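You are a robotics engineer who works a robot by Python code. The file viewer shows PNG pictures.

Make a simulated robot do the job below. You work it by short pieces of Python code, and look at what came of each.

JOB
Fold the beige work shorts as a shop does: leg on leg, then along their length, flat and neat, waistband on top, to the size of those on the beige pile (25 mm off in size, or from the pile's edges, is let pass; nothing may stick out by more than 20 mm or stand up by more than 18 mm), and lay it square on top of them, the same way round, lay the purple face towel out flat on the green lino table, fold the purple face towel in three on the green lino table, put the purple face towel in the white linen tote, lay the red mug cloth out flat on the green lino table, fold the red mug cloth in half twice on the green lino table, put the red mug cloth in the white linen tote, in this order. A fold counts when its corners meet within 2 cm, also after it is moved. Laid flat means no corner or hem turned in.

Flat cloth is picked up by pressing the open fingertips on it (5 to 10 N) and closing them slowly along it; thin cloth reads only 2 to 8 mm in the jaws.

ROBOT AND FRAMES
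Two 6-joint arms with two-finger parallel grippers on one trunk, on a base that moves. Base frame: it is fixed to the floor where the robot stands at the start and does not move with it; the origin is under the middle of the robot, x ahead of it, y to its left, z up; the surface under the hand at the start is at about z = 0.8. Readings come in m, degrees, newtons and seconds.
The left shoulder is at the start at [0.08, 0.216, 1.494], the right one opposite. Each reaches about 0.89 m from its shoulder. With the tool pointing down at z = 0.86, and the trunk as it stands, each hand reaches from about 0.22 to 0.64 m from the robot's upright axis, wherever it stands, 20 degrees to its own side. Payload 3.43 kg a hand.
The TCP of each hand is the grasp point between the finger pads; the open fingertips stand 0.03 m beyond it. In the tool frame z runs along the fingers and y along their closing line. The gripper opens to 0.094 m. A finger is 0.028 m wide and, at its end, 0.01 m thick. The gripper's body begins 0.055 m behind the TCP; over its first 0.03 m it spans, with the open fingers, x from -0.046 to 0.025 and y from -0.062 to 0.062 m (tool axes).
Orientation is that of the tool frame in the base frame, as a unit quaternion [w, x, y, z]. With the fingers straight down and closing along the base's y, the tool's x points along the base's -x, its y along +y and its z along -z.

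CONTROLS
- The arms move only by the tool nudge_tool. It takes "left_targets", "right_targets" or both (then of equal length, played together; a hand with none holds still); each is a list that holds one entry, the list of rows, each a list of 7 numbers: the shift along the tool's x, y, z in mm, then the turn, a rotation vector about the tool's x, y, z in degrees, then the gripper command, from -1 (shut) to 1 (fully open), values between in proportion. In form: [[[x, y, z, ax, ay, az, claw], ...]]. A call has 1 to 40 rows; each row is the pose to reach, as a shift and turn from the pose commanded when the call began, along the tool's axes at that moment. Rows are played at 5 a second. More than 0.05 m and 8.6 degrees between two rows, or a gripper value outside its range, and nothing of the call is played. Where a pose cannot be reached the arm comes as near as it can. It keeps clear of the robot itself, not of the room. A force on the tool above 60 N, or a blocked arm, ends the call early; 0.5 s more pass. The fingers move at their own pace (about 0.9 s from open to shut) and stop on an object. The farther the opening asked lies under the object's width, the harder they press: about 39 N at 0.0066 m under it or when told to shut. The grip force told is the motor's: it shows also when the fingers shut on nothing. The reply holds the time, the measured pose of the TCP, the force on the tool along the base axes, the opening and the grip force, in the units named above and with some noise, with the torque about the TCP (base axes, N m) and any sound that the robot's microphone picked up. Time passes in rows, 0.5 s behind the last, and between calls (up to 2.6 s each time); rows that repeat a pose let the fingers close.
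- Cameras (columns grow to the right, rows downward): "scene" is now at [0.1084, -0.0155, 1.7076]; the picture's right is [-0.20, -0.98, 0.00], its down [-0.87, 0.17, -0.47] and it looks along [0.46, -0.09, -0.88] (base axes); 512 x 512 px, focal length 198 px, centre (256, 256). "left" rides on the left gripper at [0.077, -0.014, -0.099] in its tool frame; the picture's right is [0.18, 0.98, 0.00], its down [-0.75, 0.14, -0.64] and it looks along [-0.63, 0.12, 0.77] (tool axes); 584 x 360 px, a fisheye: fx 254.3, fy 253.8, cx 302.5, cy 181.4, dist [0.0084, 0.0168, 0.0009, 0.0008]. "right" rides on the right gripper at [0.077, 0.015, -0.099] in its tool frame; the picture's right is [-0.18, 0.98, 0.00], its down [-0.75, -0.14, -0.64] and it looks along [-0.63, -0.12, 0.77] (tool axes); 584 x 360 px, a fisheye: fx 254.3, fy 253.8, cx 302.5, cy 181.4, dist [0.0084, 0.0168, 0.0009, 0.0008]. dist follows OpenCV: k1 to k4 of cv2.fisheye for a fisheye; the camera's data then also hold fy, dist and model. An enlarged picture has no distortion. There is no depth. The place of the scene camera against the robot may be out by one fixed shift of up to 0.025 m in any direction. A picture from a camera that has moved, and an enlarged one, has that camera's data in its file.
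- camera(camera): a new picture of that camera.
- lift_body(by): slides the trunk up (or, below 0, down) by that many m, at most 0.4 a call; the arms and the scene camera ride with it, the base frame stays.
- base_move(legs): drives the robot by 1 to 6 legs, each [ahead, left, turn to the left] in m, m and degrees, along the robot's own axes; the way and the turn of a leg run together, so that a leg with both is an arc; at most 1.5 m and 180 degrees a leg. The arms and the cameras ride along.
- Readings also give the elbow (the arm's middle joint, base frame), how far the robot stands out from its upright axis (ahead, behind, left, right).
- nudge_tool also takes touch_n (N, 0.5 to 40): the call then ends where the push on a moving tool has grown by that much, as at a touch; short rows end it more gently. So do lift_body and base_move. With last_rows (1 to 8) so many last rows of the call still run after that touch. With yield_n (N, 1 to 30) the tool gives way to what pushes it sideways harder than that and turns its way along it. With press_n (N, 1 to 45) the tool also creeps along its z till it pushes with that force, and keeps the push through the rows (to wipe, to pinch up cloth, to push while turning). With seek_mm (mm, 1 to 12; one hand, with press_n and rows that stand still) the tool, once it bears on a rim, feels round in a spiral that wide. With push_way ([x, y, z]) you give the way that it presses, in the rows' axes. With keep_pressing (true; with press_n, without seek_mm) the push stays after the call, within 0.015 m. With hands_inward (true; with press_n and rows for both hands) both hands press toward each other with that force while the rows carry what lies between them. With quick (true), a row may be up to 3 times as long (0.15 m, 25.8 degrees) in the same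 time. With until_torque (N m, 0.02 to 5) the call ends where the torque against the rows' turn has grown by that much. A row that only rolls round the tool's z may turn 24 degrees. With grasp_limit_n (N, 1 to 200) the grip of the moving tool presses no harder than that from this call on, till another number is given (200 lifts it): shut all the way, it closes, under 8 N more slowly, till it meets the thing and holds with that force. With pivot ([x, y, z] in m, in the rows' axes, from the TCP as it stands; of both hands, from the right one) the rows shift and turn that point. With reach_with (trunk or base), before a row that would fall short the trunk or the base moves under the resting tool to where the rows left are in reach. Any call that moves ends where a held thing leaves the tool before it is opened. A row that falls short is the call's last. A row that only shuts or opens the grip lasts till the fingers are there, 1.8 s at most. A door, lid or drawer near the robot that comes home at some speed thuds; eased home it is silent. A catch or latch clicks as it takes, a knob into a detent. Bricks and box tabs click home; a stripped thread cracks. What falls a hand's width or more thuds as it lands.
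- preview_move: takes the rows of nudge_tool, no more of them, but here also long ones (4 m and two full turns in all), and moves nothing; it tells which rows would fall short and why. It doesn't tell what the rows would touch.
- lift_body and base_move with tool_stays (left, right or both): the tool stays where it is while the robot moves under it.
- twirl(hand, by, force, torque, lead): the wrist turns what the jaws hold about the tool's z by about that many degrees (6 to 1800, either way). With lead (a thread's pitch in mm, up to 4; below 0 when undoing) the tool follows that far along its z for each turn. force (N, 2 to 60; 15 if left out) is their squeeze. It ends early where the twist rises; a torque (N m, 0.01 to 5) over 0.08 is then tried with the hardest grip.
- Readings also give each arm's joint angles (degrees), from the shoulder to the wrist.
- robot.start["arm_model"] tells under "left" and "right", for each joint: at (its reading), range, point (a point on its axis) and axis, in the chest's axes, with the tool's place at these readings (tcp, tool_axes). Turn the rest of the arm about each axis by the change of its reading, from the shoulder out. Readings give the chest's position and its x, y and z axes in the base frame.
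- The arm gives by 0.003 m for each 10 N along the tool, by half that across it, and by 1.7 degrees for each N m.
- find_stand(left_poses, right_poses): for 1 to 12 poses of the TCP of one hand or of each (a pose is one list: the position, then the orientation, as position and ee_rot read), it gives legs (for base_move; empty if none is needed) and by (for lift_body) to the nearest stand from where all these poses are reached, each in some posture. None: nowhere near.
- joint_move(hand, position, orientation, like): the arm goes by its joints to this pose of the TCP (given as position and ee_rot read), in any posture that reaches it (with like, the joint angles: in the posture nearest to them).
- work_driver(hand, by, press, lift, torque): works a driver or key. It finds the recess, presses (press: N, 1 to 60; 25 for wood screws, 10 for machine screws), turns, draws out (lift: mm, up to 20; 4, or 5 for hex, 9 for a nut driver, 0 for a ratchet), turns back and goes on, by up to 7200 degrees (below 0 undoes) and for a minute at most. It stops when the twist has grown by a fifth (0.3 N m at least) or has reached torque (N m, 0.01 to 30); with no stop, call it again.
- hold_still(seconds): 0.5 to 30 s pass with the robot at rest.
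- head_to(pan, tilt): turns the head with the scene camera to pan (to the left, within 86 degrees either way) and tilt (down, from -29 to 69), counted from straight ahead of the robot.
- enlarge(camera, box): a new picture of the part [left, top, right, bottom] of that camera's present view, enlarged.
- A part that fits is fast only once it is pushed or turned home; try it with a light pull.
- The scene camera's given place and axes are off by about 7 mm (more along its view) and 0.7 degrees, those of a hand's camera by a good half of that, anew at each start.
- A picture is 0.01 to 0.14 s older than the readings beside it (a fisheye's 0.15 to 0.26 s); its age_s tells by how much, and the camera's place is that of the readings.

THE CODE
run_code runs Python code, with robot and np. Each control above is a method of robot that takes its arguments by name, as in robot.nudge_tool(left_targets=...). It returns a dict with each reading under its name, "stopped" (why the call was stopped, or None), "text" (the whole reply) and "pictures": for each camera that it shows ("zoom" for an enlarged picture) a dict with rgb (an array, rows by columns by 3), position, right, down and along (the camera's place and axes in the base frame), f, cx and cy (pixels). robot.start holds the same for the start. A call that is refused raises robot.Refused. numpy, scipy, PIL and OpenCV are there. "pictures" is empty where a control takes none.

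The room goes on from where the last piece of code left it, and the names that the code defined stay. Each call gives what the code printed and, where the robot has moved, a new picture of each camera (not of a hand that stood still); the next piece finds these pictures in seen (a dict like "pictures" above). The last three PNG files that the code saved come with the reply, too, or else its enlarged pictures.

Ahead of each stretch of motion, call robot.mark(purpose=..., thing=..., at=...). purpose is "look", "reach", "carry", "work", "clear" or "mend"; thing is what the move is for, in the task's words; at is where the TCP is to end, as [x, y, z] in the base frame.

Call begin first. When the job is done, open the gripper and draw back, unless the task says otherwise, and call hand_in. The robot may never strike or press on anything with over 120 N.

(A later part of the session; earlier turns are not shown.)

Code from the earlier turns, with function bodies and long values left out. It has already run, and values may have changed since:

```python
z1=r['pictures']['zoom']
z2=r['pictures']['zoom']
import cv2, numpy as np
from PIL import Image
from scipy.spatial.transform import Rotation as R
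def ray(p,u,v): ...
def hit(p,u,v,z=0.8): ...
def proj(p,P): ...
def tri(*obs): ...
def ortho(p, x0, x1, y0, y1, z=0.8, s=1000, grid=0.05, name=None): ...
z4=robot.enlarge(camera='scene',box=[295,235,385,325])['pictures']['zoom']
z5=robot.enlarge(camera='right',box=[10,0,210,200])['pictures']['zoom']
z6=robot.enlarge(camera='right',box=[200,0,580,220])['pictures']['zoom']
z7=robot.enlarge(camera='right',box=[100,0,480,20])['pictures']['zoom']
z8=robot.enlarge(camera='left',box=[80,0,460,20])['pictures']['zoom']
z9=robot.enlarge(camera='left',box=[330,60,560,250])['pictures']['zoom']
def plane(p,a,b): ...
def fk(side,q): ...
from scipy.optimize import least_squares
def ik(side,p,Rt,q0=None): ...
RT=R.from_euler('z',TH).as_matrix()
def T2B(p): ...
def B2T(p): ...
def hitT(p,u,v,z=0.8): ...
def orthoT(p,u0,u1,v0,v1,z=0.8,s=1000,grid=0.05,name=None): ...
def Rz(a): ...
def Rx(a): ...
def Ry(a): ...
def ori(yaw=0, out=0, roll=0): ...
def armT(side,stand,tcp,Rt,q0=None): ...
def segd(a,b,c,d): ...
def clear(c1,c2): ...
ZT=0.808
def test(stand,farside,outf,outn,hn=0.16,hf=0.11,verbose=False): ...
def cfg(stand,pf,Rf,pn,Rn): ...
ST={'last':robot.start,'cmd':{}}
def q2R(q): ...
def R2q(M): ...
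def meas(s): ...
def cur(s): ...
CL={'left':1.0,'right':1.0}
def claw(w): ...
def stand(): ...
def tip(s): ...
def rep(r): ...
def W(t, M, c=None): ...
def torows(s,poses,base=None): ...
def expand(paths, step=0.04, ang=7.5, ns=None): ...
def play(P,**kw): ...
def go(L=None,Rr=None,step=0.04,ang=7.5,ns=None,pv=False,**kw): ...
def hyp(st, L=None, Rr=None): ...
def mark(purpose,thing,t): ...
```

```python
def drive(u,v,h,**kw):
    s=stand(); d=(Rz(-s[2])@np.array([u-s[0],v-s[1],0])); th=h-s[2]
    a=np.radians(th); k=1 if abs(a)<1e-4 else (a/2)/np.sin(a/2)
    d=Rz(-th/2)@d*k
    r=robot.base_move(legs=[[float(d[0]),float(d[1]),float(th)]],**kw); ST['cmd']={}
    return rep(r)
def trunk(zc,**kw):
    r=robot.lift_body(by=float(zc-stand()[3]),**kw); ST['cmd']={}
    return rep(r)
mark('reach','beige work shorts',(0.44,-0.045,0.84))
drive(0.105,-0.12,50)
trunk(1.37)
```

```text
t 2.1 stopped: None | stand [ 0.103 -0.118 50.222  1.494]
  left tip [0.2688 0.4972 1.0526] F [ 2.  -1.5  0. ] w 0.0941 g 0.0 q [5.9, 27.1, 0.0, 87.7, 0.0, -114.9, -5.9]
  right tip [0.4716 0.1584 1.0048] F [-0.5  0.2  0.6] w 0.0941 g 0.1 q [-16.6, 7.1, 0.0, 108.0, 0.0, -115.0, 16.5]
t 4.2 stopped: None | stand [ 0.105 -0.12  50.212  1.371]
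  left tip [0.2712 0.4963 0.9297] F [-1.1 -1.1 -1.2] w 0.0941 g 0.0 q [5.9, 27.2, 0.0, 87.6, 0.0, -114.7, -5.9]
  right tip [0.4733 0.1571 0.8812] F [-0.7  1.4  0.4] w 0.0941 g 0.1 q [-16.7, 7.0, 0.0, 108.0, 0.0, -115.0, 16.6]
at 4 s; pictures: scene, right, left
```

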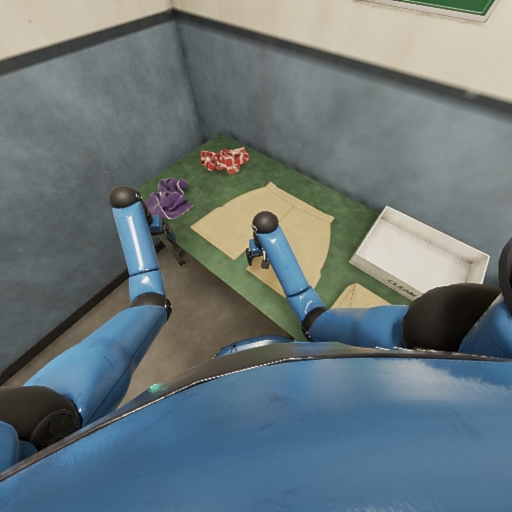

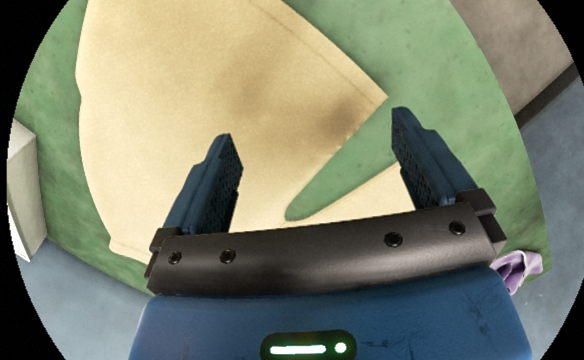

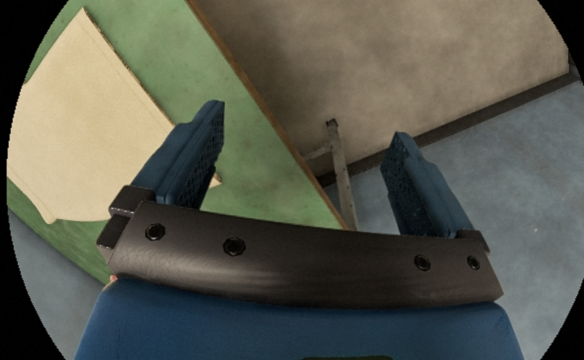

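```python
S1=dict(seen)
def zoom(cam,box): return robot.enlarge(camera=cam,box=[int(b) for b in box])['pictures']['zoom']
def zoomT(cam,t,half,pic=None):
    p=pic or robot.camera(camera=cam)['pictures'][cam]
    u,v=proj(p,T2B(t)); h,w=p['rgb'].shape[:2]
    u=np.clip(u,half,w-half); v=np.clip(v,half,h-half)
    return zoom(cam,[u-half,v-half,u+half,v+half])
y1=zoom('scene',[185,165,355,335])
orthoT(y1,0.3,1.0,-0.2,0.65,0.81,s=1100,name='a.png')
orthoT(S1['right'],0.3,1.0,-0.2,0.45,0.81,s=1100,name='b.png')
y2=zoom('left',[260,90,400,230])
Image.fromarray(y2['rgb']).save('c.png')
print(hitT(S1['left'],331,122,0), hitT(S1['right'],388,97,0.81),hitT(S1['left'],83,8,0.81),hitT(S1['left'],222,182,0.81))
print(tri((S1['right'],388,97),(z7,466,398),(z8,182,235))@RT, tri((S1['left'],83,8),(z7,518,408),(z8,251,285))@RT)
```

```text
[0.3756 0.9558 0.    ] [0.4221 0.2111 0.81  ] [0.4225 0.2805 0.81  ] [0.4289 0.5594 0.81  ]
[0.4235 0.2145 0.8084] [0.4242 0.2816 0.8101]
at 4 s; pictures: a.png, b.png, c.png
```

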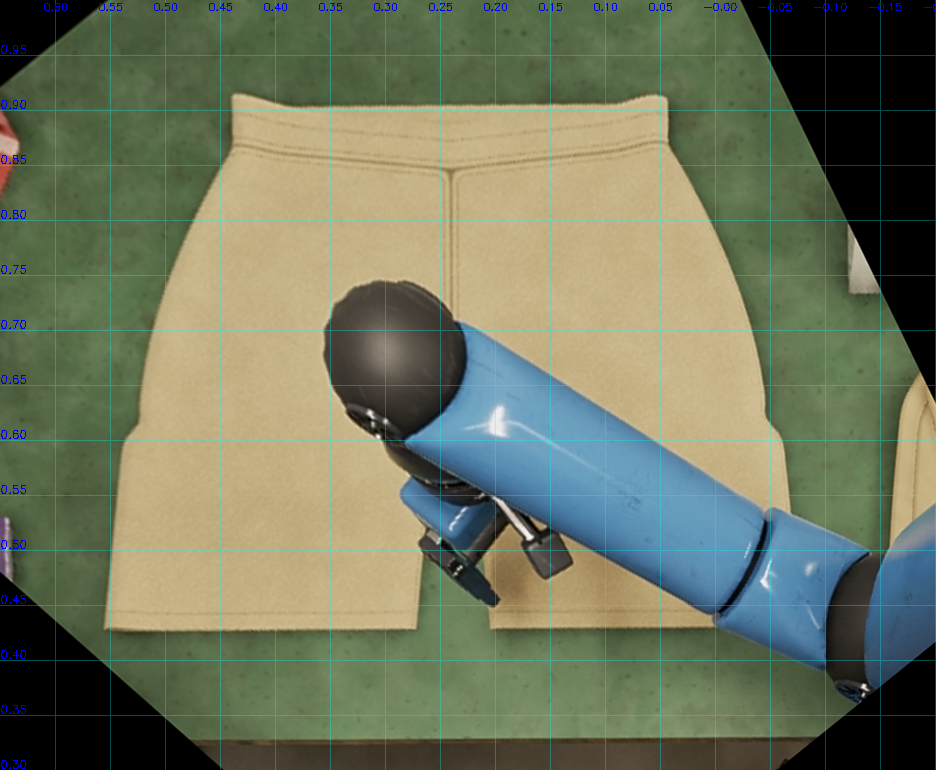

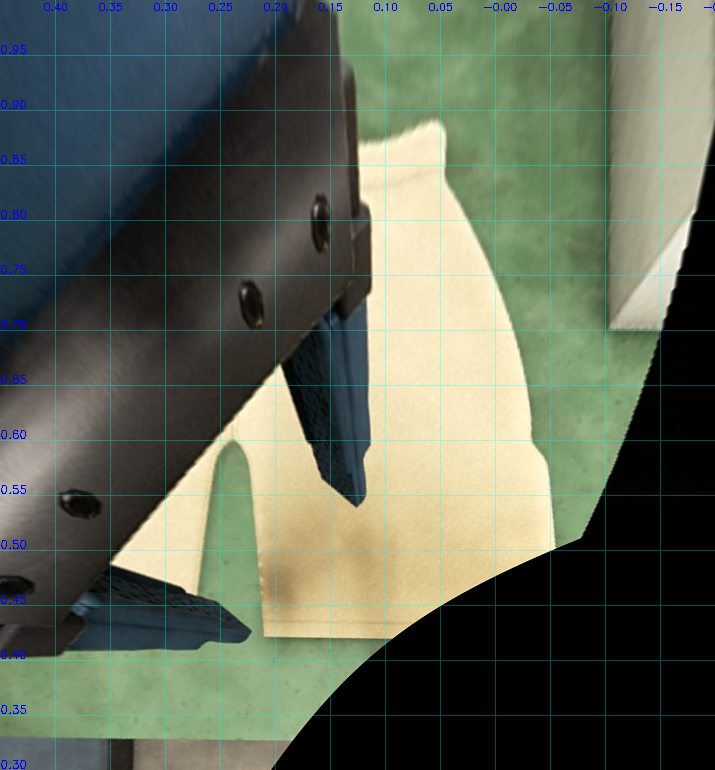

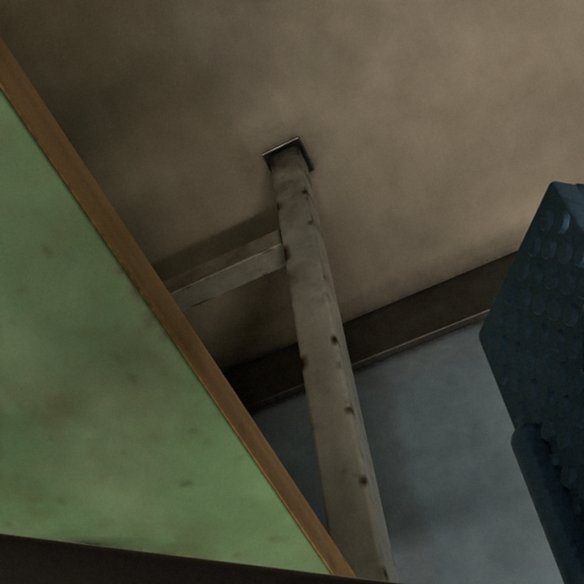

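```python
ZT=0.807
c50=claw(0.05)
Lp=[W((0.40,0.25,0.90),ori(25),claw(0.07)),W((0.44,-0.036,0.855),ori(0),c50)]
Rp=[W((0.76,0.09,0.89),ori(15,10),claw(0.07)),W((0.885,0.07,0.855),ori(0,15),c50)]
P=go(Lp,Rp,pv=True)
def chk(P,st=None):
    st=stand() if st is None else st
    q={s:ST['last'][s+'_joint angles'] for s in ('left','right')}; n=len(next(iter(P.values())))
    for i in range(n):
        c={};e={}
        for s in ('left','right'):
            p,M=(P[s][i][:2] if s in P else meas(s))
            q[s],e[s],c[s]=armT(s,st,p,M,q[s])
        print(i,q['left'].round()[[0,1,3,4,5,6]],round(e['left'],1),q['right'].round()[[0,1,3,4,5,6]],round(e['right'],1),'clear %.3f'%clear(c['left'],c['right']),'elb %.2f %.2f'%(c['left'][0][1][2],c['right'][0][1][2]))
chk(P)
```

```text
16 rows
left hand would fall short: row 2, 3, 4, 5, 6, 15, 16 (row 2: joint 5 at its end (1 is at the shoulder); short by 0.035 m and 3.0 degrees; no clear posture reaches the last pose from here; it does with the base 0.0 m ahead and -0.2 to the left; with reach_with the robot looks for a place from which the rows are in reach)
0 [   2.   24.   91.    0. -115.   -5.] 2.1 [ -12.    8.  107.   -1. -114.   16.] 0.0 clear 0.269 elb 1.06 1.02
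1 [  -2.   22.   94.    0. -115.   -5.] 4.4 [  -7.    9.  106.   -1. -113.   15.] 0.0 clear 0.274 elb 1.05 1.02
2 [  -6.   20.   96.    0. -115.   -4.] 5.6 [  -3.   10.  104.   -2. -111.   15.] 0.0 clear 0.272 elb 1.04 1.02
3 [ -10.   18.   98.    0. -115.   -3.] 5.9 [   2.   12.  102.   -2. -109.   15.] 0.0 clear 0.268 elb 1.04 1.02
4 [ -14.   17.   99.    0. -115.   -2.] 5.4 [   6.   14.   99.   -3. -107.   15.] 0.0 clear 0.265 elb 1.04 1.03
5 [ -19.   17.   99.    0. -115.   -0.] 4.2 [   9.   17.   96.   -3. -105.   16.] 0.0 clear 0.256 elb 1.03 1.03
6 [ -23.   16.   99.    0. -115.    1.] 2.4 [  12.   19.   92.   -3. -103.   17.] 0.0 clear 0.242 elb 1.03 1.04
7 [ -28.   17.   98.    0. -115.    2.] 0.0 [  15.   23.   87.   -3. -100.   19.] 0.0 clear 0.225 elb 1.03 1.05
8 [ -32.   15.   99.    0. -115.    4.] 0.0 [ 16.  24.  84.  -4. -98.  20.] 0.0 clear 0.198 elb 1.03 1.05
9 [ -37.   14.  100.    0. -114.    5.] 0.0 [ 17.  25.  81.  -4. -96.  21.] 0.0 clear 0.170 elb 1.03 1.06
10 [ -42.   14.   99.    0. -113.    7.] 0.0 [ 18.  27.  77.  -5. -93.  22.] 0.0 clear 0.142 elb 1.03 1.07
11 [ -46.   14.   98.    0. -112.    9.] 0.0 [ 19.  29.  73.  -5. -91.  23.] 0.0 clear 0.108 elb 1.03 1.07
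12 [ -51.   14.   97.    0. -111.   10.] 0.0 [ 20.  31.  69.  -6. -88.  24.] 0.0 clear 0.075 elb 1.03 1.08
13 [ -56.   15.   94.    0. -109.   12.] 0.0 [ 21.  33.  65.  -6. -85.  26.] 0.0 clear 0.046 elb 1.03 1.09
14 [ -60.   16.   91.    0. -108.   13.] 0.0 [ 22.  35.  60.  -7. -82.  27.] 0.0 clear 0.019 elb 1.03 1.10
15 [ -65.   18.   88.    0. -106.   14.] 0.0 [ 22.  37.  55.  -7. -79.  29.] 0.0 clear 0.002 elb 1.04 1.11
at 4 s; pictures: scene
```

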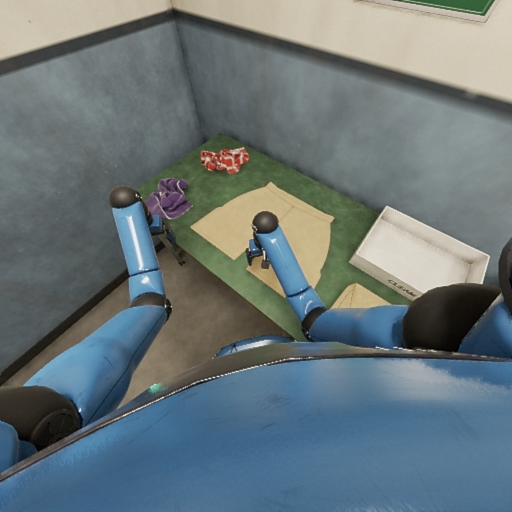

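```python
def pv(L=None,Rr=None,**k): return go(L,Rr,pv=True,**k)
Lp=[W((0.40,0.25,0.865),ori(25),claw(0.07)),W((0.44,-0.036,0.855),ori(0),c50),W((0.44,-0.036,0.808),ori(0),c50)]
Rp=[W((0.76,0.09,0.89),ori(15,10),claw(0.07)),W((0.885,0.07,0.855),ori(0,15),c50),W((0.885,0.07,0.808),ori(0,15),c50)]
P=pv(Lp,Rp)
for vv in (-0.02,0,0.02,0.04):
    Lp=[W((0.40,0.25,0.865),ori(25),claw(0.07)),W((0.44,vv,0.83),ori(0),c50),W((0.44,vv,0.808),ori(0),c50)]
    print(vv);P=pv(Lp,Rp)
```

```text
18 rows
left hand would fall short: row 15, 16, 17, 18 (row 15: the arm would meet the robot's body; short by 0.029 m and 2.0 degrees; no clear posture reaches the last pose from here; it does with the base 0.0 m ahead and -0.2 to the left; with reach_with the robot looks for a place from which the rows are in reach)
-0.02
17 rows
left hand would fall short: row 14, 15, 16, 17 (row 14: the arm would meet the robot's body; short by 0.009 m and 1.0 degrees; no clear posture reaches the last pose from here; it does with the base 0.0 m ahead and -0.2 to the left; with reach_with the robot looks for a place from which the rows are in reach)
0
17 rows
left hand would fall short: row 15, 16, 17 (row 15: the arm would meet the robot's body; short by 0.027 m and 3.0 degrees; no clear posture reaches the last pose from here; it does with the base 0.0 m ahead and -0.2 to the left; with reach_with the robot looks for a place from which the rows are in reach)
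0.02
16 rows
left hand would fall short: row 14, 15, 16 (row 14: the arm would meet the robot's body; short by 0.007 m and 1.0 degrees; no clear posture reaches the last pose from here; it does with the base 0.0 m ahead and -0.2 to the left; with reach_with the robot looks for a place from which the rows are in reach)
0.04
16 rows
every row is in reach
at 4 s; pictures: scene
```

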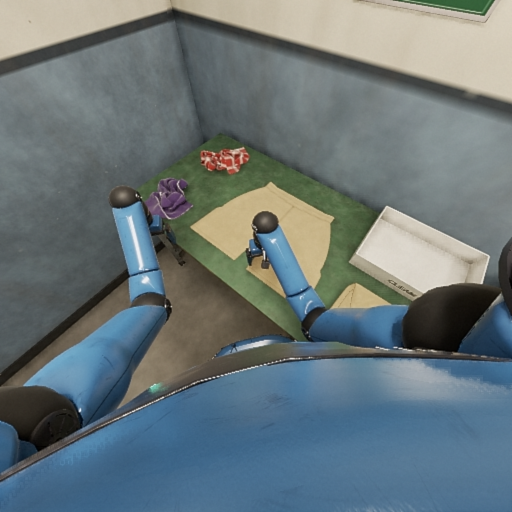

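```python
import io,contextlib
def pvq(L=None,Rr=None,**k):
    paths={}
    if L: paths['left']=L
    if Rr: paths['right']=Rr
    P=expand(paths,**k)
    t=robot.preview_move(**{s+'_targets':[torows(s,P[s])] for s in P})['text']
    return t[:170],P
for yaw,out in ((-45,20),(-45,30),(-45,40),(-35,30),(-35,40),(-55,25)):
    M=ori(yaw,out); t=np.array([0.421,-0.061,0])+Rz(yaw)@np.array([0,0.03,0])
    Lp=[W((0.40,0.25,0.865),ori(10,10),claw(0.07)),W(t+[0,0,0.85],M,c50),W(t+[0,0,0.806],M,c50)]
    tx,P=pvq(Lp,Rp); print(yaw,out,tx, armT('left',stand(),*P['left'][-1][:2])[0].round())
```

```text
-45 20 left hand would fall short: row 16, 17, 18 (row 16: the arm would meet the robot's body; short by 0.021 m and 4.0 degrees; no clear posture reaches the last pose from her [-59.   7.   0.  92.  12. -82. -36.]
-45 30 every row is in reach [-56.   2.   0.  94.  19. -73. -41.]
-45 40 every row is in reach [-52.  -2.   0.  95.  29. -64. -49.]
-35 30 every row is in reach [-58.  -0.   0.  97.  14. -70. -29.]
-35 40 every row is in reach [-55.  -5.   0.  98.  22. -59. -36.]
-55 25 every row is in reach [-56.   7.   0.  90.  19. -81. -49.]
at 4 s; pictures: scene
```

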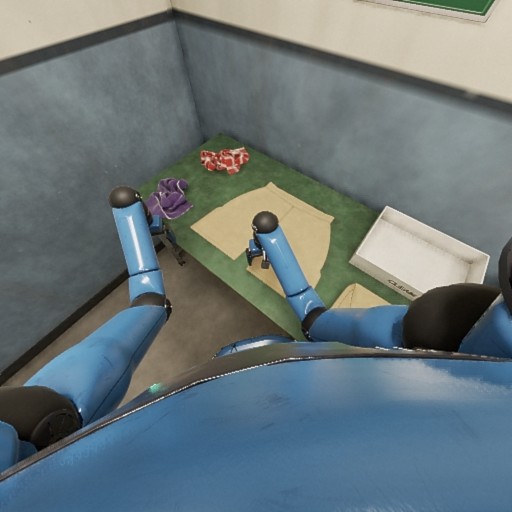

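```python
ML=ori(-45,30); MR=ori(0,15)
tl=np.array([0.421,-0.061,0])+Rz(-45)@np.array([0,0.027,0])
Lp=[W((0.40,0.25,0.87),ori(10,12),claw(0.07)),W(tl+[-0.005,0.005,0.84],ML,c50)]
Rp=[W((0.76,0.09,0.88),ori(15,10),claw(0.07)),W((0.88,0.07,0.84),MR,c50)]
print(pvq(Lp,Rp)[0])
mark('reach','beige work shorts',tl+[0,0,0.84])
go(Lp,Rp)
a1=zoom('left',[200,40,420,260]); a2=zoom('right',[200,40,420,260])
```

```text
every row is in reach
t 8.4 stopped: None | stand [ 0.106 -0.12  50.209  1.371]
  left tip [ 0.4343 -0.0373  0.8398] F [ 1.1  2.  -0.3] w 0.0498 g 0.0 q [-55.6, 1.1, 0.0, 101.7, 18.8, -79.5, -39.1]
  right tip [0.8797 0.0704 0.8397] F [-0.5 -0.2  0. ] w 0.0502 g 0.1 q [21.9, 36.8, 0.0, 53.5, -7.2, -77.2, 29.0]
   left joints allow a turn about the tool's z of: [130.0, -210.0] / right joints allow a turn about the tool's z of: [140.0, -200.0]
at 8 s; pictures: scene, right, left, 040_zoom.png, 041_zoom.png
```

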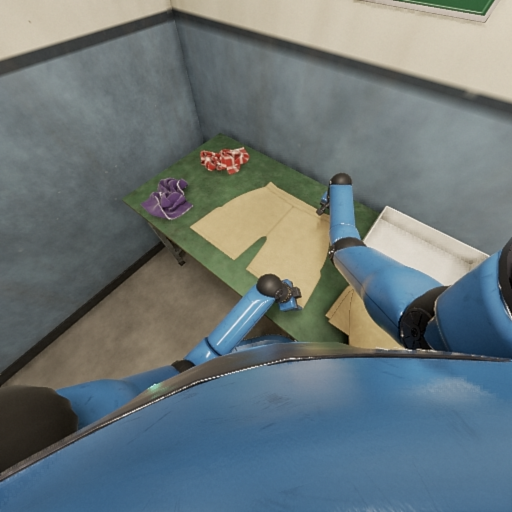

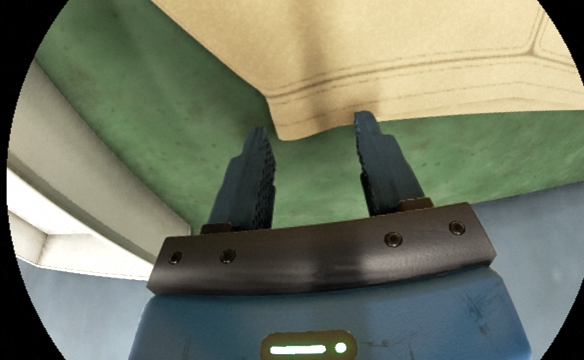

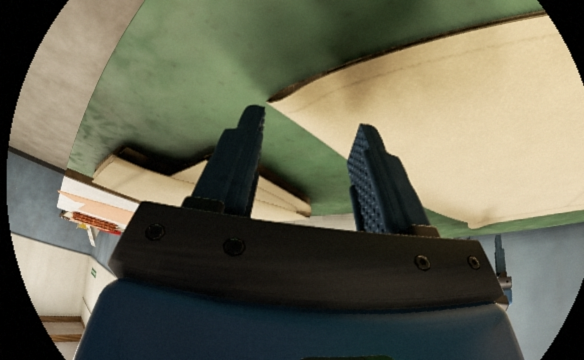

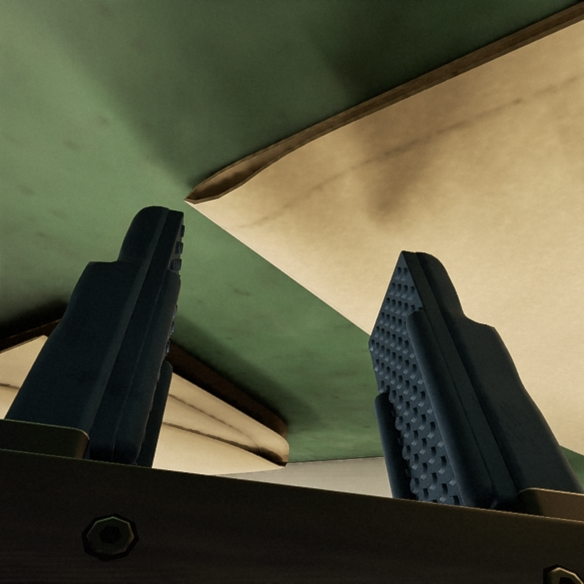

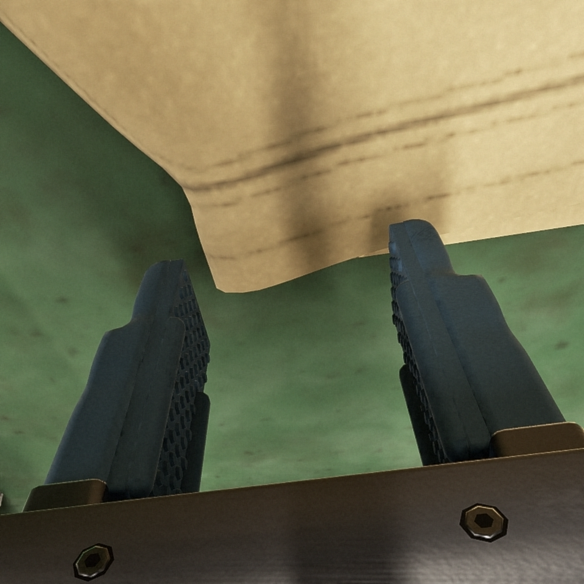

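```python
def overlay(p,s,name,pts=()):
    im=np.ascontiguousarray(p['rgb']).copy(); P,M=meas(s); w=ST['last'][s+'_gripper_width']
    for sg in (-1,1):
        poly=[(0.014,0),(0.014,0.03),(-0.014,0.03),(-0.014,0)]
        uv=np.array([proj(p,T2B(P+M@np.array([x,sg*w/2,z]))) for x,z in poly]).astype(np.int32)
        cv2.polylines(im,[uv],False,(255,0,0),1)
    for q in pts:
        u,v=proj(p,T2B(q)); cv2.circle(im,(int(u),int(v)),4,(0,255,255),1)
    Image.fromarray(im).save(name)
overlay(a1,'left','a.png',[(0.421,-0.061,0.809)]); overlay(a2,'right','b.png',[(0.91,0.047,0.809)])
print(B2T(tri((a1,185,201),(z7,220,348))), hitT(a1,185,201,0.808))
print(B2T(tri((a2,217,290),(z8,55,513))),B2T(tri((a2,217,290),(z2,388,151))), hitT(a2,217,290,0.81),hitT(a2,183,187,0.81),hitT(a2,360,257,0.81))
orthoT(seen['right'],0.75,0.97,-0.05,0.3,0.81,s=2500,grid=0.02,name='c.png')
```

```text
[ 0.421  -0.0612  0.8089] [ 0.4217 -0.0623  0.808 ]
[0.8898 0.0546 0.8229] [0.9214 0.0467 0.7931] [0.901 0.051 0.81 ] [0.8609 0.0519 0.81  ] [0.897  0.0984 0.81  ]
at 8 s; pictures: a.png, b.png, c.png
```

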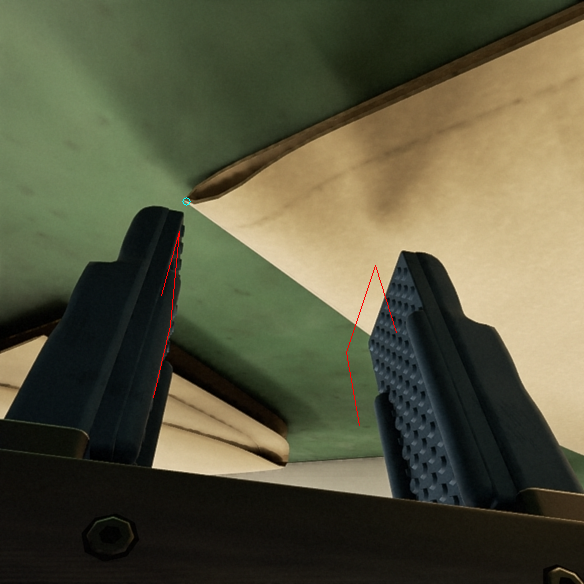

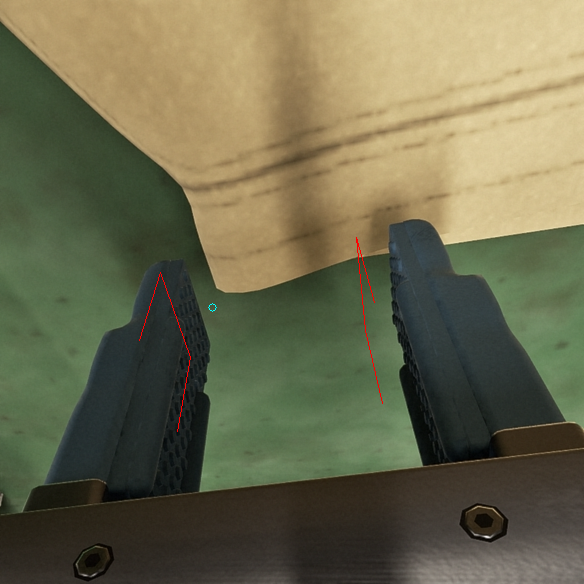

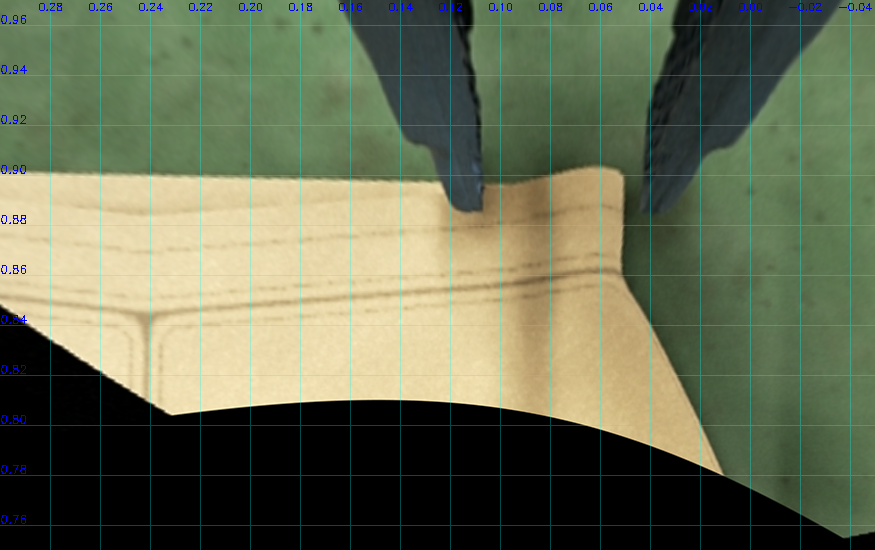

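```python
def sheet(items,name,half=20,sc=5,cols=6):
    tiles=[]
    for p,u,v in items:
        im=cv2.getRectSubPix(np.ascontiguousarray(p['rgb']),(2*half+1,2*half+1),(float(u),float(v)))
        im=cv2.resize(im,None,fx=sc,fy=sc,interpolation=cv2.INTER_CUBIC); c=im.shape[0]//2
        im=np.clip((im/255.)**0.7*255,0,255).astype(np.uint8)
        cv2.drawMarker(im,(c,c),(255,0,0),cv2.MARKER_CROSS,12,1); cv2.putText(im,str(len(tiles)),(2,14),0,0.5,(255,255,0),1); tiles.append(im)
    while len(tiles)%cols: tiles.append(tiles[0]*0)
    Image.fromarray(np.vstack([np.hstack(tiles[i:i+cols]) for i in range(0,len(tiles),cols)])).save(name)
S2=dict(seen)
y3=zoom('scene',[115,125,345,355])
it=[(a1,183,211),(a1,403,251),(a2,182,261),(a2,390,224),(z7,247,479),(z7,417,451),(z8,287,449),(z8,469,480),
 (a1,185,201),(z7,220,348),(z7,466,398),(z8,182,235),(z2,249,385),(S1['right'],388,97),(z7,518,408),(z8,251,285),(z2,204,378),(S1['left'],83,8),
 (z6,451,402),(z8,450,427),(z1,283,345),(S1['left'],222,182),(z8,197,425),(z2,250,276)]
sheet(it,'a.png')
Image.fromarray(y3['rgb']).resize((1024,1024),Image.BICUBIC).save('b.png')
Image.fromarray(y1['rgb']).resize((1024,1024),Image.BICUBIC).save('c.png')
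```

```text
at 8 s; pictures: a.png, b.png, c.png
```

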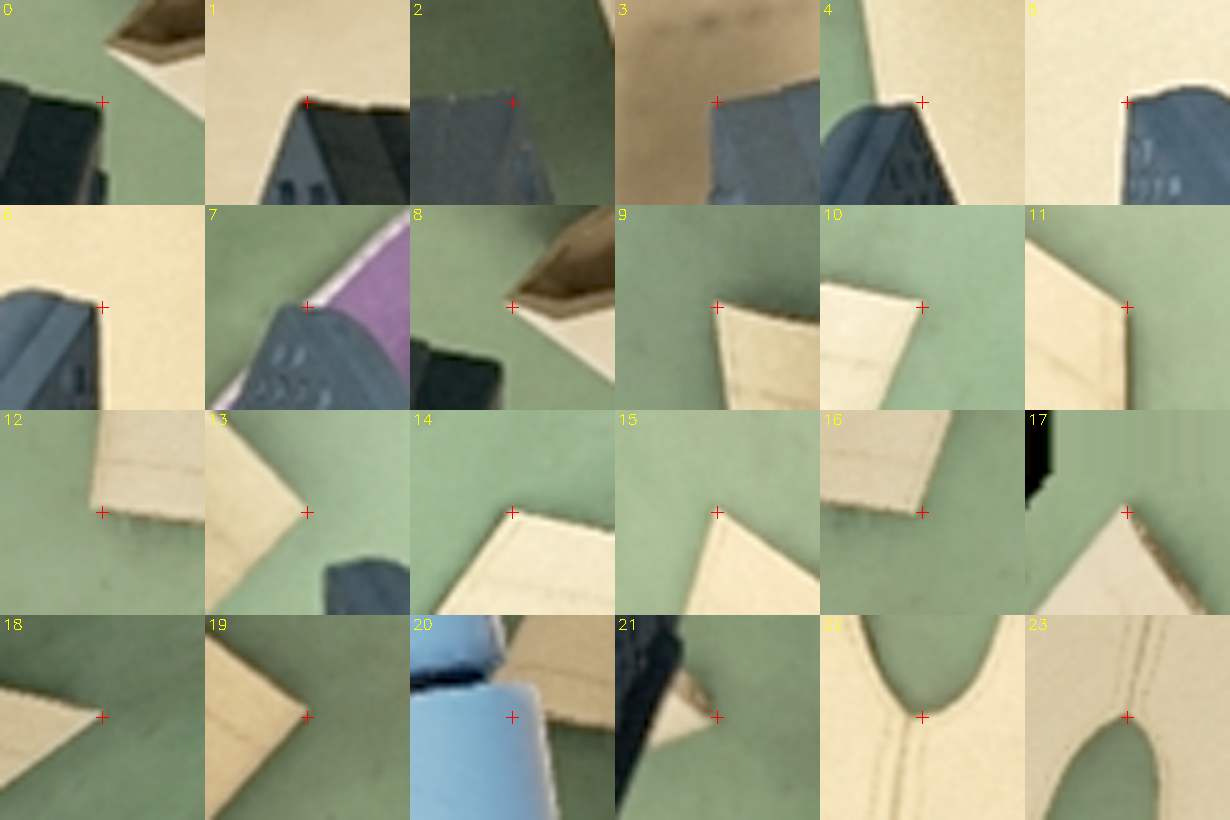

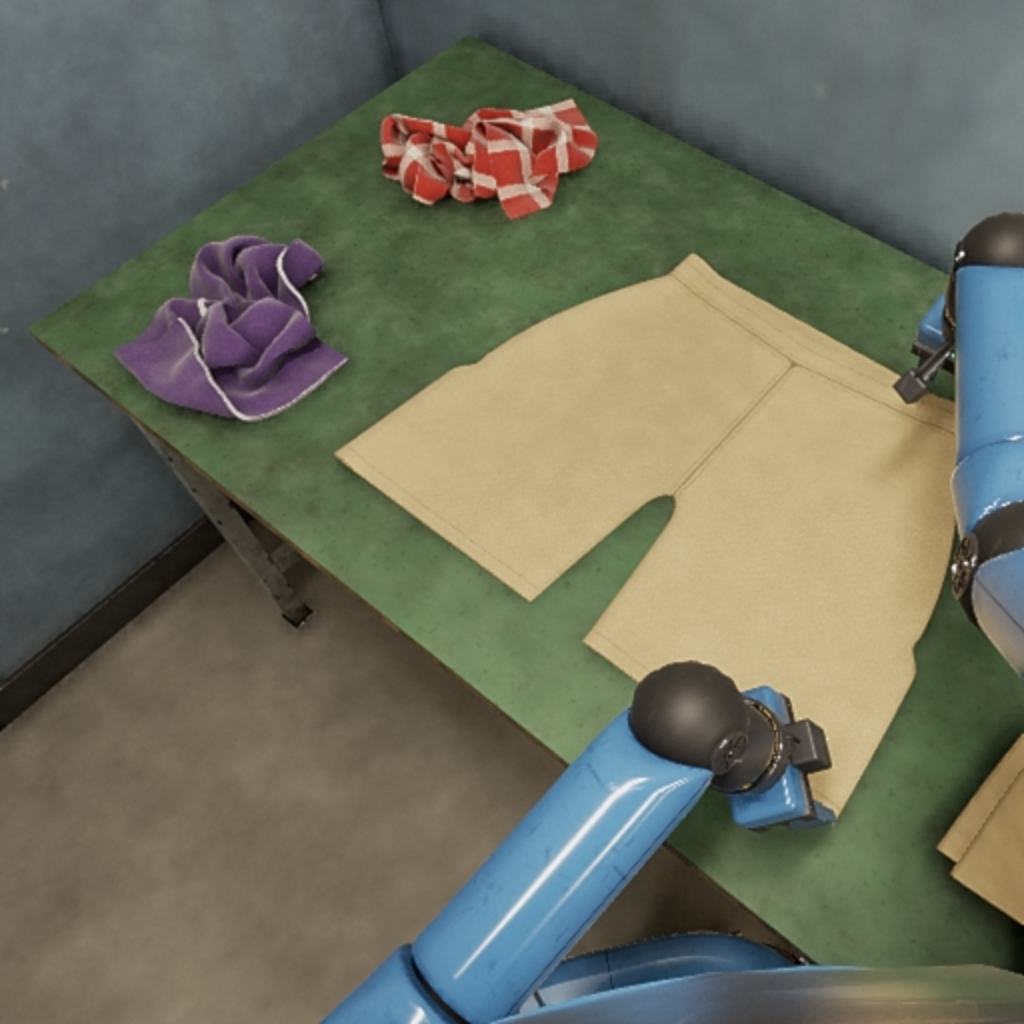

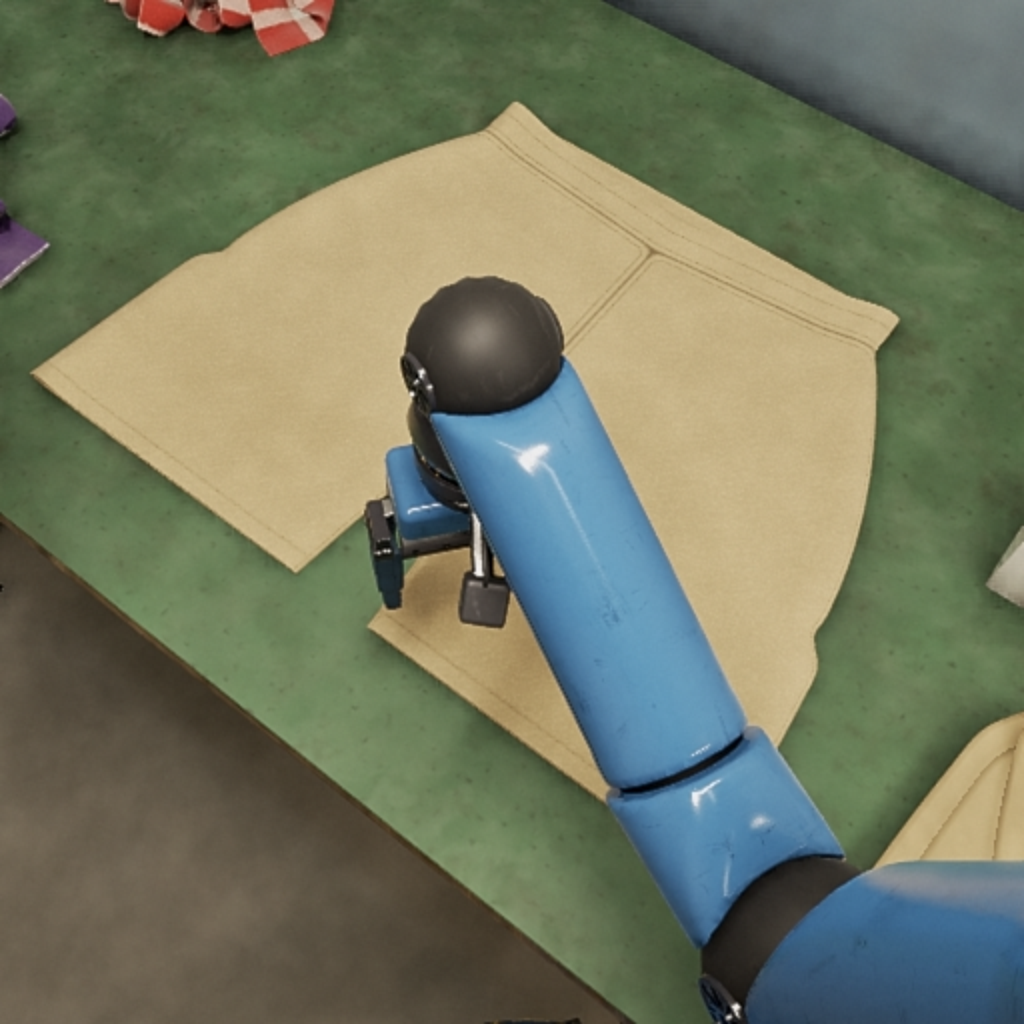

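```python
def corr(p,d):
    q=dict(p); A=np.array([p['right'],p['down'],p['along']]).T
    A2=A@R.from_rotvec(d[3:6]).as_matrix()
    q['position']=np.array(p['position'])+A@d[:3]+(d[6:9] if len(d)>6 else 0)
    q['right'],q['down'],q['along']=A2.T
    return q
OBS={ # name: [(cam,pic,u,v)]
'hRO':[('left',a1,184,200),('right',z7,219.5,347.5)],
'hRI':[('right',z7,466,397),('left',z8,182,235.5),('scene',z2,246.7,384.5),('right',S1['right'],388,97),('scene',y3,291.5,319.5),('scene',y1,183.5,313)],
'hLI':[('right',z7,517.5,407.5),('left',z8,251,284.3),('scene',z2,203.5,378.3),('left',S1['left'],83,7),('scene',y3,265,300.3),('scene',y1,148,285.8)],
'hLO':[('right',z6,451,401),('left',z8,450.3,425.6),('left',S1['left'],221.6,182),('scene',y3,167,227),('scene',y1,15,186.5)],
'cr':[('left',z8,196.5,424.5),('scene',z2,250,275.7),('scene',y3,335,247.5)],
'tabNL':[('left',z9,406,318),('scene',z1,21,369),('scene',y3,14.5,164.5)],
'tabFL':[('scene',z1,207,68),('scene',y3,235,17.5)],
'wT':[('scene',z2,275.5,168),('scene',y3,396,181.5),('scene',y1,325,126),('right',S2['right'],531,53)],
'pFarL':[('scene',z4,89,75),('right',z5,378,530)],
'pWaistL':[('scene',z4,195,378),('right',z5,188,248)],
}
def tool0(s,r): return np.array(r[s+'_position']),q2R(r[s+'_ee_rot'])
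r2=ST['last']
FO=[('left',a1,r2,-1,183,211.7),('left',a1,r2,1,402,250.6),('right',a2,r2,-1,183,259.5),('right',a2,r2,1,389,224),
    ('right',z7,robot.start,-1,246,479.4),('right',z7,robot.start,1,417,450.7),('left',z8,robot.start,-1,286.3,448.7),('left',z8,robot.start,1,464.5,479.5)]
names=list(OBS)
X0=np.concatenate([np.zeros(21),[0.014,0.03,0]]+[tri(*[(p,u,v) for c,p,u,v in OBS[n]]) for n in names])
def unpack(x): return {'left':x[:6],'right':x[6:12],'scene':x[12:21]}
def resid(x):
    D=unpack(x); out=[]
    for i,n in enumerate(names):
        P=x[24+3*i:27+3*i]
        for c,p,u,v in OBS[n]: out+=list((proj(corr(p,D[c]),P)-[u,v])/0.9)
    for c,p,r,sg,u,v in FO:
        P,M=tool0(c,r); out+=list((proj(corr(p,D[c]),P+M@np.array([x[21],sg*(r[c+'_gripper_width']/2+x[23]),x[22]]))-[u,v])/1.2)
    for c in ('left','right'): out+=list(D[c][:3]/0.003)+list(D[c][3:]/np.radians(0.4))
    out+=list(D['scene'][:3]/0.006)+list(D['scene'][3:6]/np.radians(0.6))+list(D['scene'][6:]/0.008)
    out+=[(x[21]-0.014)/0.003,(x[22]-0.03)/0.002,x[23]/0.001]
    return np.array(out)
sol=least_squares(resid,X0,loss='soft_l1'); CAL=unpack(sol.x)
for c in CAL: print(c,(CAL[c][:3]*1000).round(1),np.degrees(CAL[c][3:6]).round(2),(CAL[c][6:]*1000).round(1))
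print(sol.x[21:24]); print(resid(sol.x).round(1))
for i,n in enumerate(names): print(n,B2T(sol.x[24+3*i:27+3*i]))
```

```text
left [-2.1  1.4  9.2] [ 0.19 -0.41 -0.1 ] []
right [-6.1  1.  -0.3] [-0.59 -0.26 -0.5 ] []
scene [-0.4 -2.2  1.1] [0.1  0.21 1.21] [-6.2  4.4  0. ]
[0.0151 0.0295 0.0008]
[-0.  -0.   0.1  0.1 -0.2 -0.3  0.3 -0.4  0.5 -0.3 -0.4  0.4 -0.4  0.4
 -0.3 -0.8 -0.   0.2  0.2 -0.1  0.1  0.2 -0.1  0.1  0.1  0.  -0.1  0.1
  0.1  0.1 -0.5 -0.4  0.5  1.3  0.1  0.1  0.4  0.3 -0.  -0.  -0.3  0.5
  0.7 -0.4 -0.1 -0.1  0.1 -0.9 -0.9  1.   0.2 -0.7 -0.6  0.7  0.   0.4
  0.1 -0.2  0.1 -1.2 -0.1 -0.2  0.   0.1  0.   0.2 -0.1  0.2 -0.1  0.2
 -0.   0.3 -0.3 -0.2  0.1 -0.3  0.3  0.5 -0.9 -0.4  0.  -0.3  0.5 -0.2
  0.   0.2 -0.7  0.5  3.1  0.5 -1.  -0.3 -2.   0.3 -0.1 -1.5 -0.6 -1.2
 -0.1 -0.4  0.2  0.2  0.3  2.  -0.8  0.5  0.   0.4 -0.3  0.8]
hRO [ 0.4274 -0.0717  0.8045]
hRI [0.4299 0.2122 0.8006]
hLI [0.431  0.2799 0.8012]
hLO [0.4344 0.5622 0.807 ]
cr [0.6192 0.2445 0.7994]
tabNL [0.3395 0.9951 0.7976]
tabFL [1.1419 1.0252 0.7598]
wT [0.8451 0.2391 0.8064]
pFarL [ 0.6405 -0.1841  0.8308]
pWaistL [ 0.378  -0.269   0.8183]
at 8 s; pictures: none, as the robot has not moved
```

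```python
_zoom=zoom
def zoom(cam,box): 
    p=robot.enlarge(camera=cam,box=[int(b) for b in box])['pictures']['zoom']; q=corr(p,CAL[cam]); q['raw']=p; return q
def pic(cam):
    p=robot.camera(camera=cam)['pictures'][cam]; q=corr(p,CAL[cam]); q['raw']=p; return q
for z in (0.80,0.805,0.81):
    print(z,hitT(corr(a1,CAL['left']),184,200,z),hitT(corr(a2,CAL['right']),217,290,z),hitT(corr(a2,CAL['right']),183,187,z),hitT(corr(y1,CAL['scene']),449,160,z),hitT(corr(y1,CAL['scene']),437,175,z))
```

```text
0.8 [ 0.4312 -0.0763  0.8   ] [0.9135 0.0402 0.8   ] [0.8694 0.0412 0.8   ] [0.9109 0.0384 0.8   ] [0.8714 0.0396 0.8   ]
0.805 [ 0.427  -0.0712  0.805 ] [0.9086 0.0416 0.805 ] [0.866  0.0425 0.805 ] [0.9062 0.0379 0.805 ] [0.867 0.039 0.805]
0.81 [ 0.4228 -0.0661  0.81  ] [0.9036 0.0429 0.81  ] [0.8626 0.0438 0.81  ] [0.9016 0.0374 0.81  ] [0.8626 0.0385 0.81  ]
at 8 s; pictures: none, as the robot has not moved
```

```python
def low(M):   # offset from tip centre to the lowest tip edge
    s=-M[2,0]; return M[:,0]*0.014*np.clip(s/0.05,-1,1)
def Wc(t,M,c=None): return W(np.array(t,float)-low(M),M,c)
def contact(s):
    p,M=meas(s); return p+0.03*M[:,2]+low(M)
mark('reach','beige work shorts',(0.885,0.063,0.835))
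go(None,[Wc((0.879,0.063,0.818),MR),Wc((0.879,0.063,0.792),MR)],step=[0.02,0.004],touch_n=6)
print(contact('right'))
b2=zoom('right',[200,40,420,260])
```

```text
t 11.2 stopped: stopped in row 9 (right hand): the force on the tool changed by as much as was asked; the commanded pose now lies on the row's line, as far along as the tool got | stand [ 0.106 -0.12  50.212  1.371]
  left tip [ 0.4343 -0.0372  0.8397] F [ 0.6  1.1 -0.8] w 0.0498 g 0.0 q [-55.6, 1.1, 0.0, 101.7, 18.8, -79.5, -39.1]
  right tip [0.8927 0.0644 0.8069] F [0.  0.5 2.8] w 0.0502 g 0.1 q [23.2, 40.8, 0.0, 40.2, -7.1, -67.8, 28.9]
   right joints allow a turn about the tool's z of: [140.0, -200.0] / stopped in row 9 (right hand): the force on the tool changed by as much as was asked; the commanded pose now lies on the row's line, as far along as the tool got
[0.8791 0.0643 0.8033]
at 11 s; pictures: scene, right, 045_zoom.png
```

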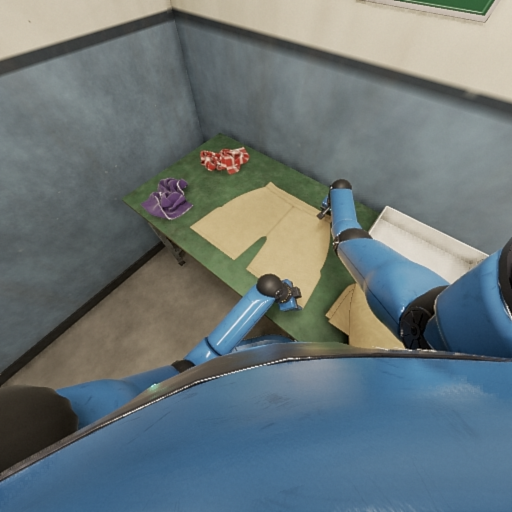

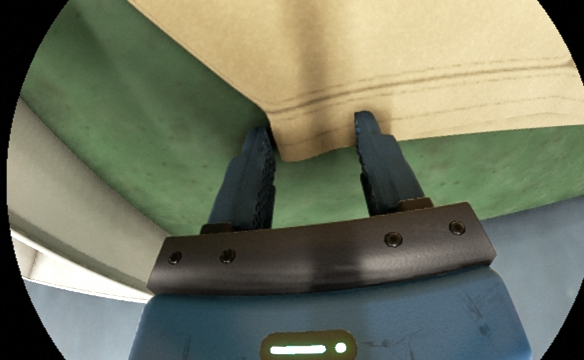

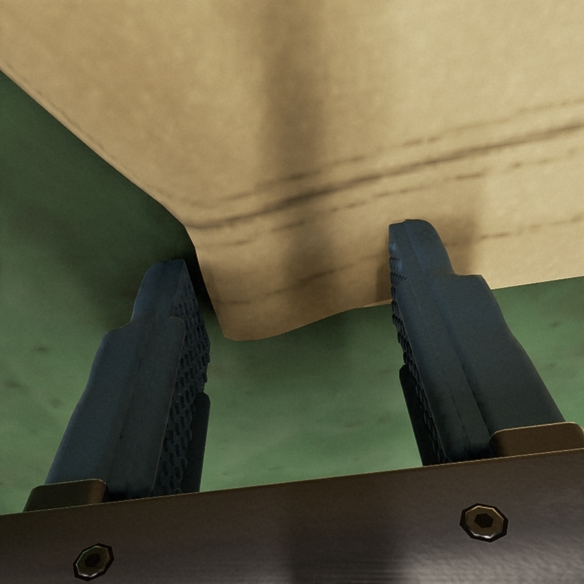

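```python
ZT=0.801
for yaw,out in ((-45,30),(-45,34),(-45,38),(-50,30),(-50,34),(-55,30)):
    M=ori(yaw,out); t=np.array([0.428,-0.073,0])+Rz(yaw)@np.array([-0.003,0.023,0])
    tx,P=pvq([Wc(t+[0,0,0.818],M),Wc(t+[0,0,0.794],M),Wc(t+[0,0,0.80]+Rz(yaw)@[0,0.02,0],M)],step=0.02); print(yaw,out,t,tx)
```

```text
-45 30 [ 0.4421 -0.0546  0.    ] left hand would fall short: row 1, 2, 3, 4, 5 (row 1: the arm would meet the robot's body; short by 0.004 m and 0.0 degrees; another posture of the arm reaches the last p
-45 34 [ 0.4421 -0.0546  0.    ] left hand would fall short: row 2, 3, 4 (row 2: the arm would meet the robot's body; short by 0.013 m and 2.0 degrees; another posture of the arm reaches the last pose; w
-45 38 [ 0.4421 -0.0546  0.    ] every row is in reach
-50 30 [ 0.4437 -0.0559  0.    ] left hand would fall short: row 2, 3, 4, 5 (row 2: the arm would meet the robot's body; short by 0.019 m and 3.0 degrees; another posture of the arm reaches the last pose
-50 34 [ 0.4437 -0.0559  0.    ] every row is in reach
-55 30 [ 0.4451 -0.0574  0.    ] left hand would fall short: row 2, 3, 4 (row 2: the arm would meet the robot's body; short by 0.012 m and 3.0 degrees; another posture of the arm reaches the last pose; w
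at 11 s; pictures: scene
```

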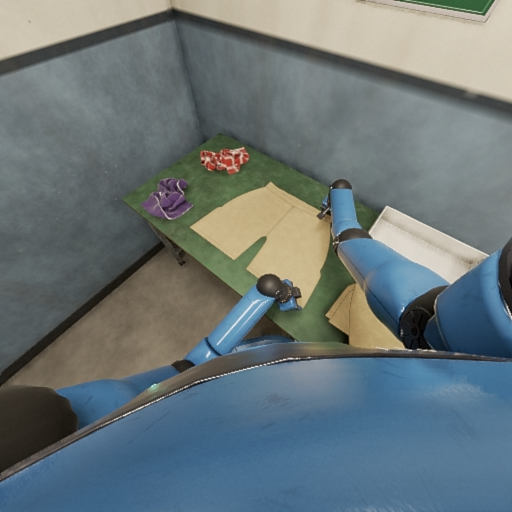

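```python
ML=ori(-50,36); tl=np.array([0.428,-0.073,0])+Rz(-50)@np.array([-0.003,0.023,0])
Lp=[Wc(tl+[0,0,0.814],ML),Wc(tl+[0,0,0.794],ML)]
print(pvq(Lp,step=[0.02,0.004])[0])
mark('reach','beige work shorts',tl+[0,0,0.83])
go(Lp,step=[0.02,0.004],touch_n=6)
print(contact('left'))
b1=zoom('left',[200,40,420,260])
```

```text
every row is in reach
t 14.1 stopped: stopped in row 7 (left hand): the force on the tool changed by as much as was asked; the commanded pose now lies on the row's line, as far along as the tool got | stand [ 0.105 -0.12  50.209  1.371]
  left tip [ 0.4507 -0.0649  0.8105] F [0.4 0.6 1.6] w 0.0498 g 0.0 q [-56.4, 2.6, 0.0, 92.5, 25.3, -69.4, -47.3]
  right tip [0.8914 0.0639 0.8071] F [0.3 1.3 1.6] w 0.0502 g 0.1 q [23.1, 40.5, 0.0, 40.7, -7.2, -68.1, 28.9]
   left joints allow a turn about the tool's z of: [120.0, -220.0] / stopped in row 7 (left hand): the force on the tool changed by as much as was asked; the commanded pose now lies on the row's line, as far along as the tool got
[ 0.4434 -0.0562  0.8024]
at 14 s; pictures: scene, left, 056_zoom.png
```

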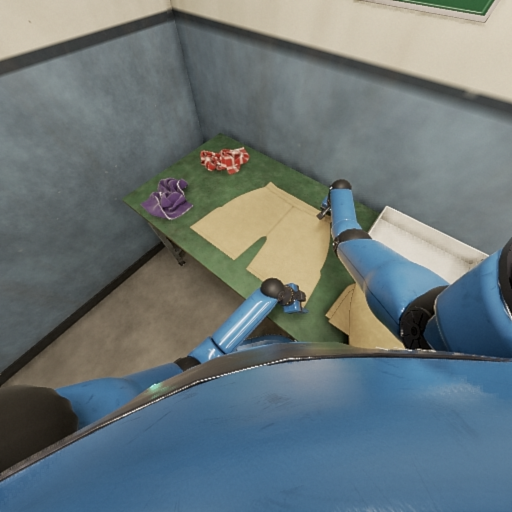

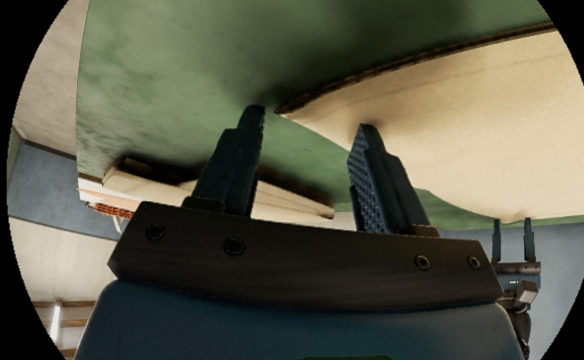

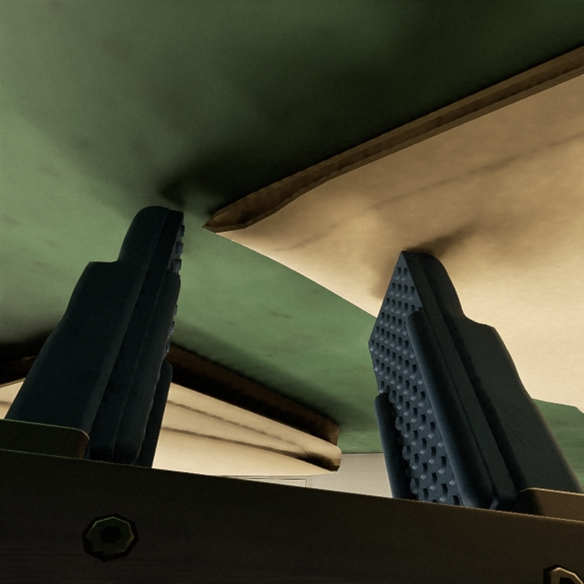

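```python
def pinch(sides,shift,n=10,press=7,w1=0.0,hold=2,**kw):
    # shift: {side: mm along tool y while closing}
    P={}
    for s in sides:
        p,M=cur(s); c0=CL[s]; c1=claw(w1)
        P[s]=[(p,M,c0)]*2+[(p+M[:,1]*shift[s]/1000*i/n,M,c0+(c1-c0)*i/n) for i in range(1,n+1)]
        P[s]+=[P[s][-1]]*hold
    return play(P,press_n=press,**kw)
mark('work','beige work shorts',meas('left')[0])
pinch(('left','right'),{'left':20,'right':20})
b1=zoom('left',[200,40,420,260]); b2=zoom('right',[200,40,420,260])
```

```text
t 17.2 stopped: None | stand [ 0.103 -0.121 50.212  1.371]
  left tip [ 0.4673 -0.055   0.8103] F [ 0.8 -1.7  8.3] w 0.004 g 11.8 q [-54.3, 5.1, 0.0, 89.0, 26.8, -69.2, -49.8]
  right tip [0.8929 0.0833 0.8065] F [-1.3 -1.5  5.6] w 0.0066 g 17.0 q [21.5, 44.7, 0.0, 32.3, -7.7, -63.9, 31.4]
   left joints allow a turn about the tool's z of: [120.0, -220.0] / right joints allow a turn about the tool's z of: [140.0, -200.0]
at 17 s; pictures: scene, right, left, 059_zoom.png, 060_zoom.png
```

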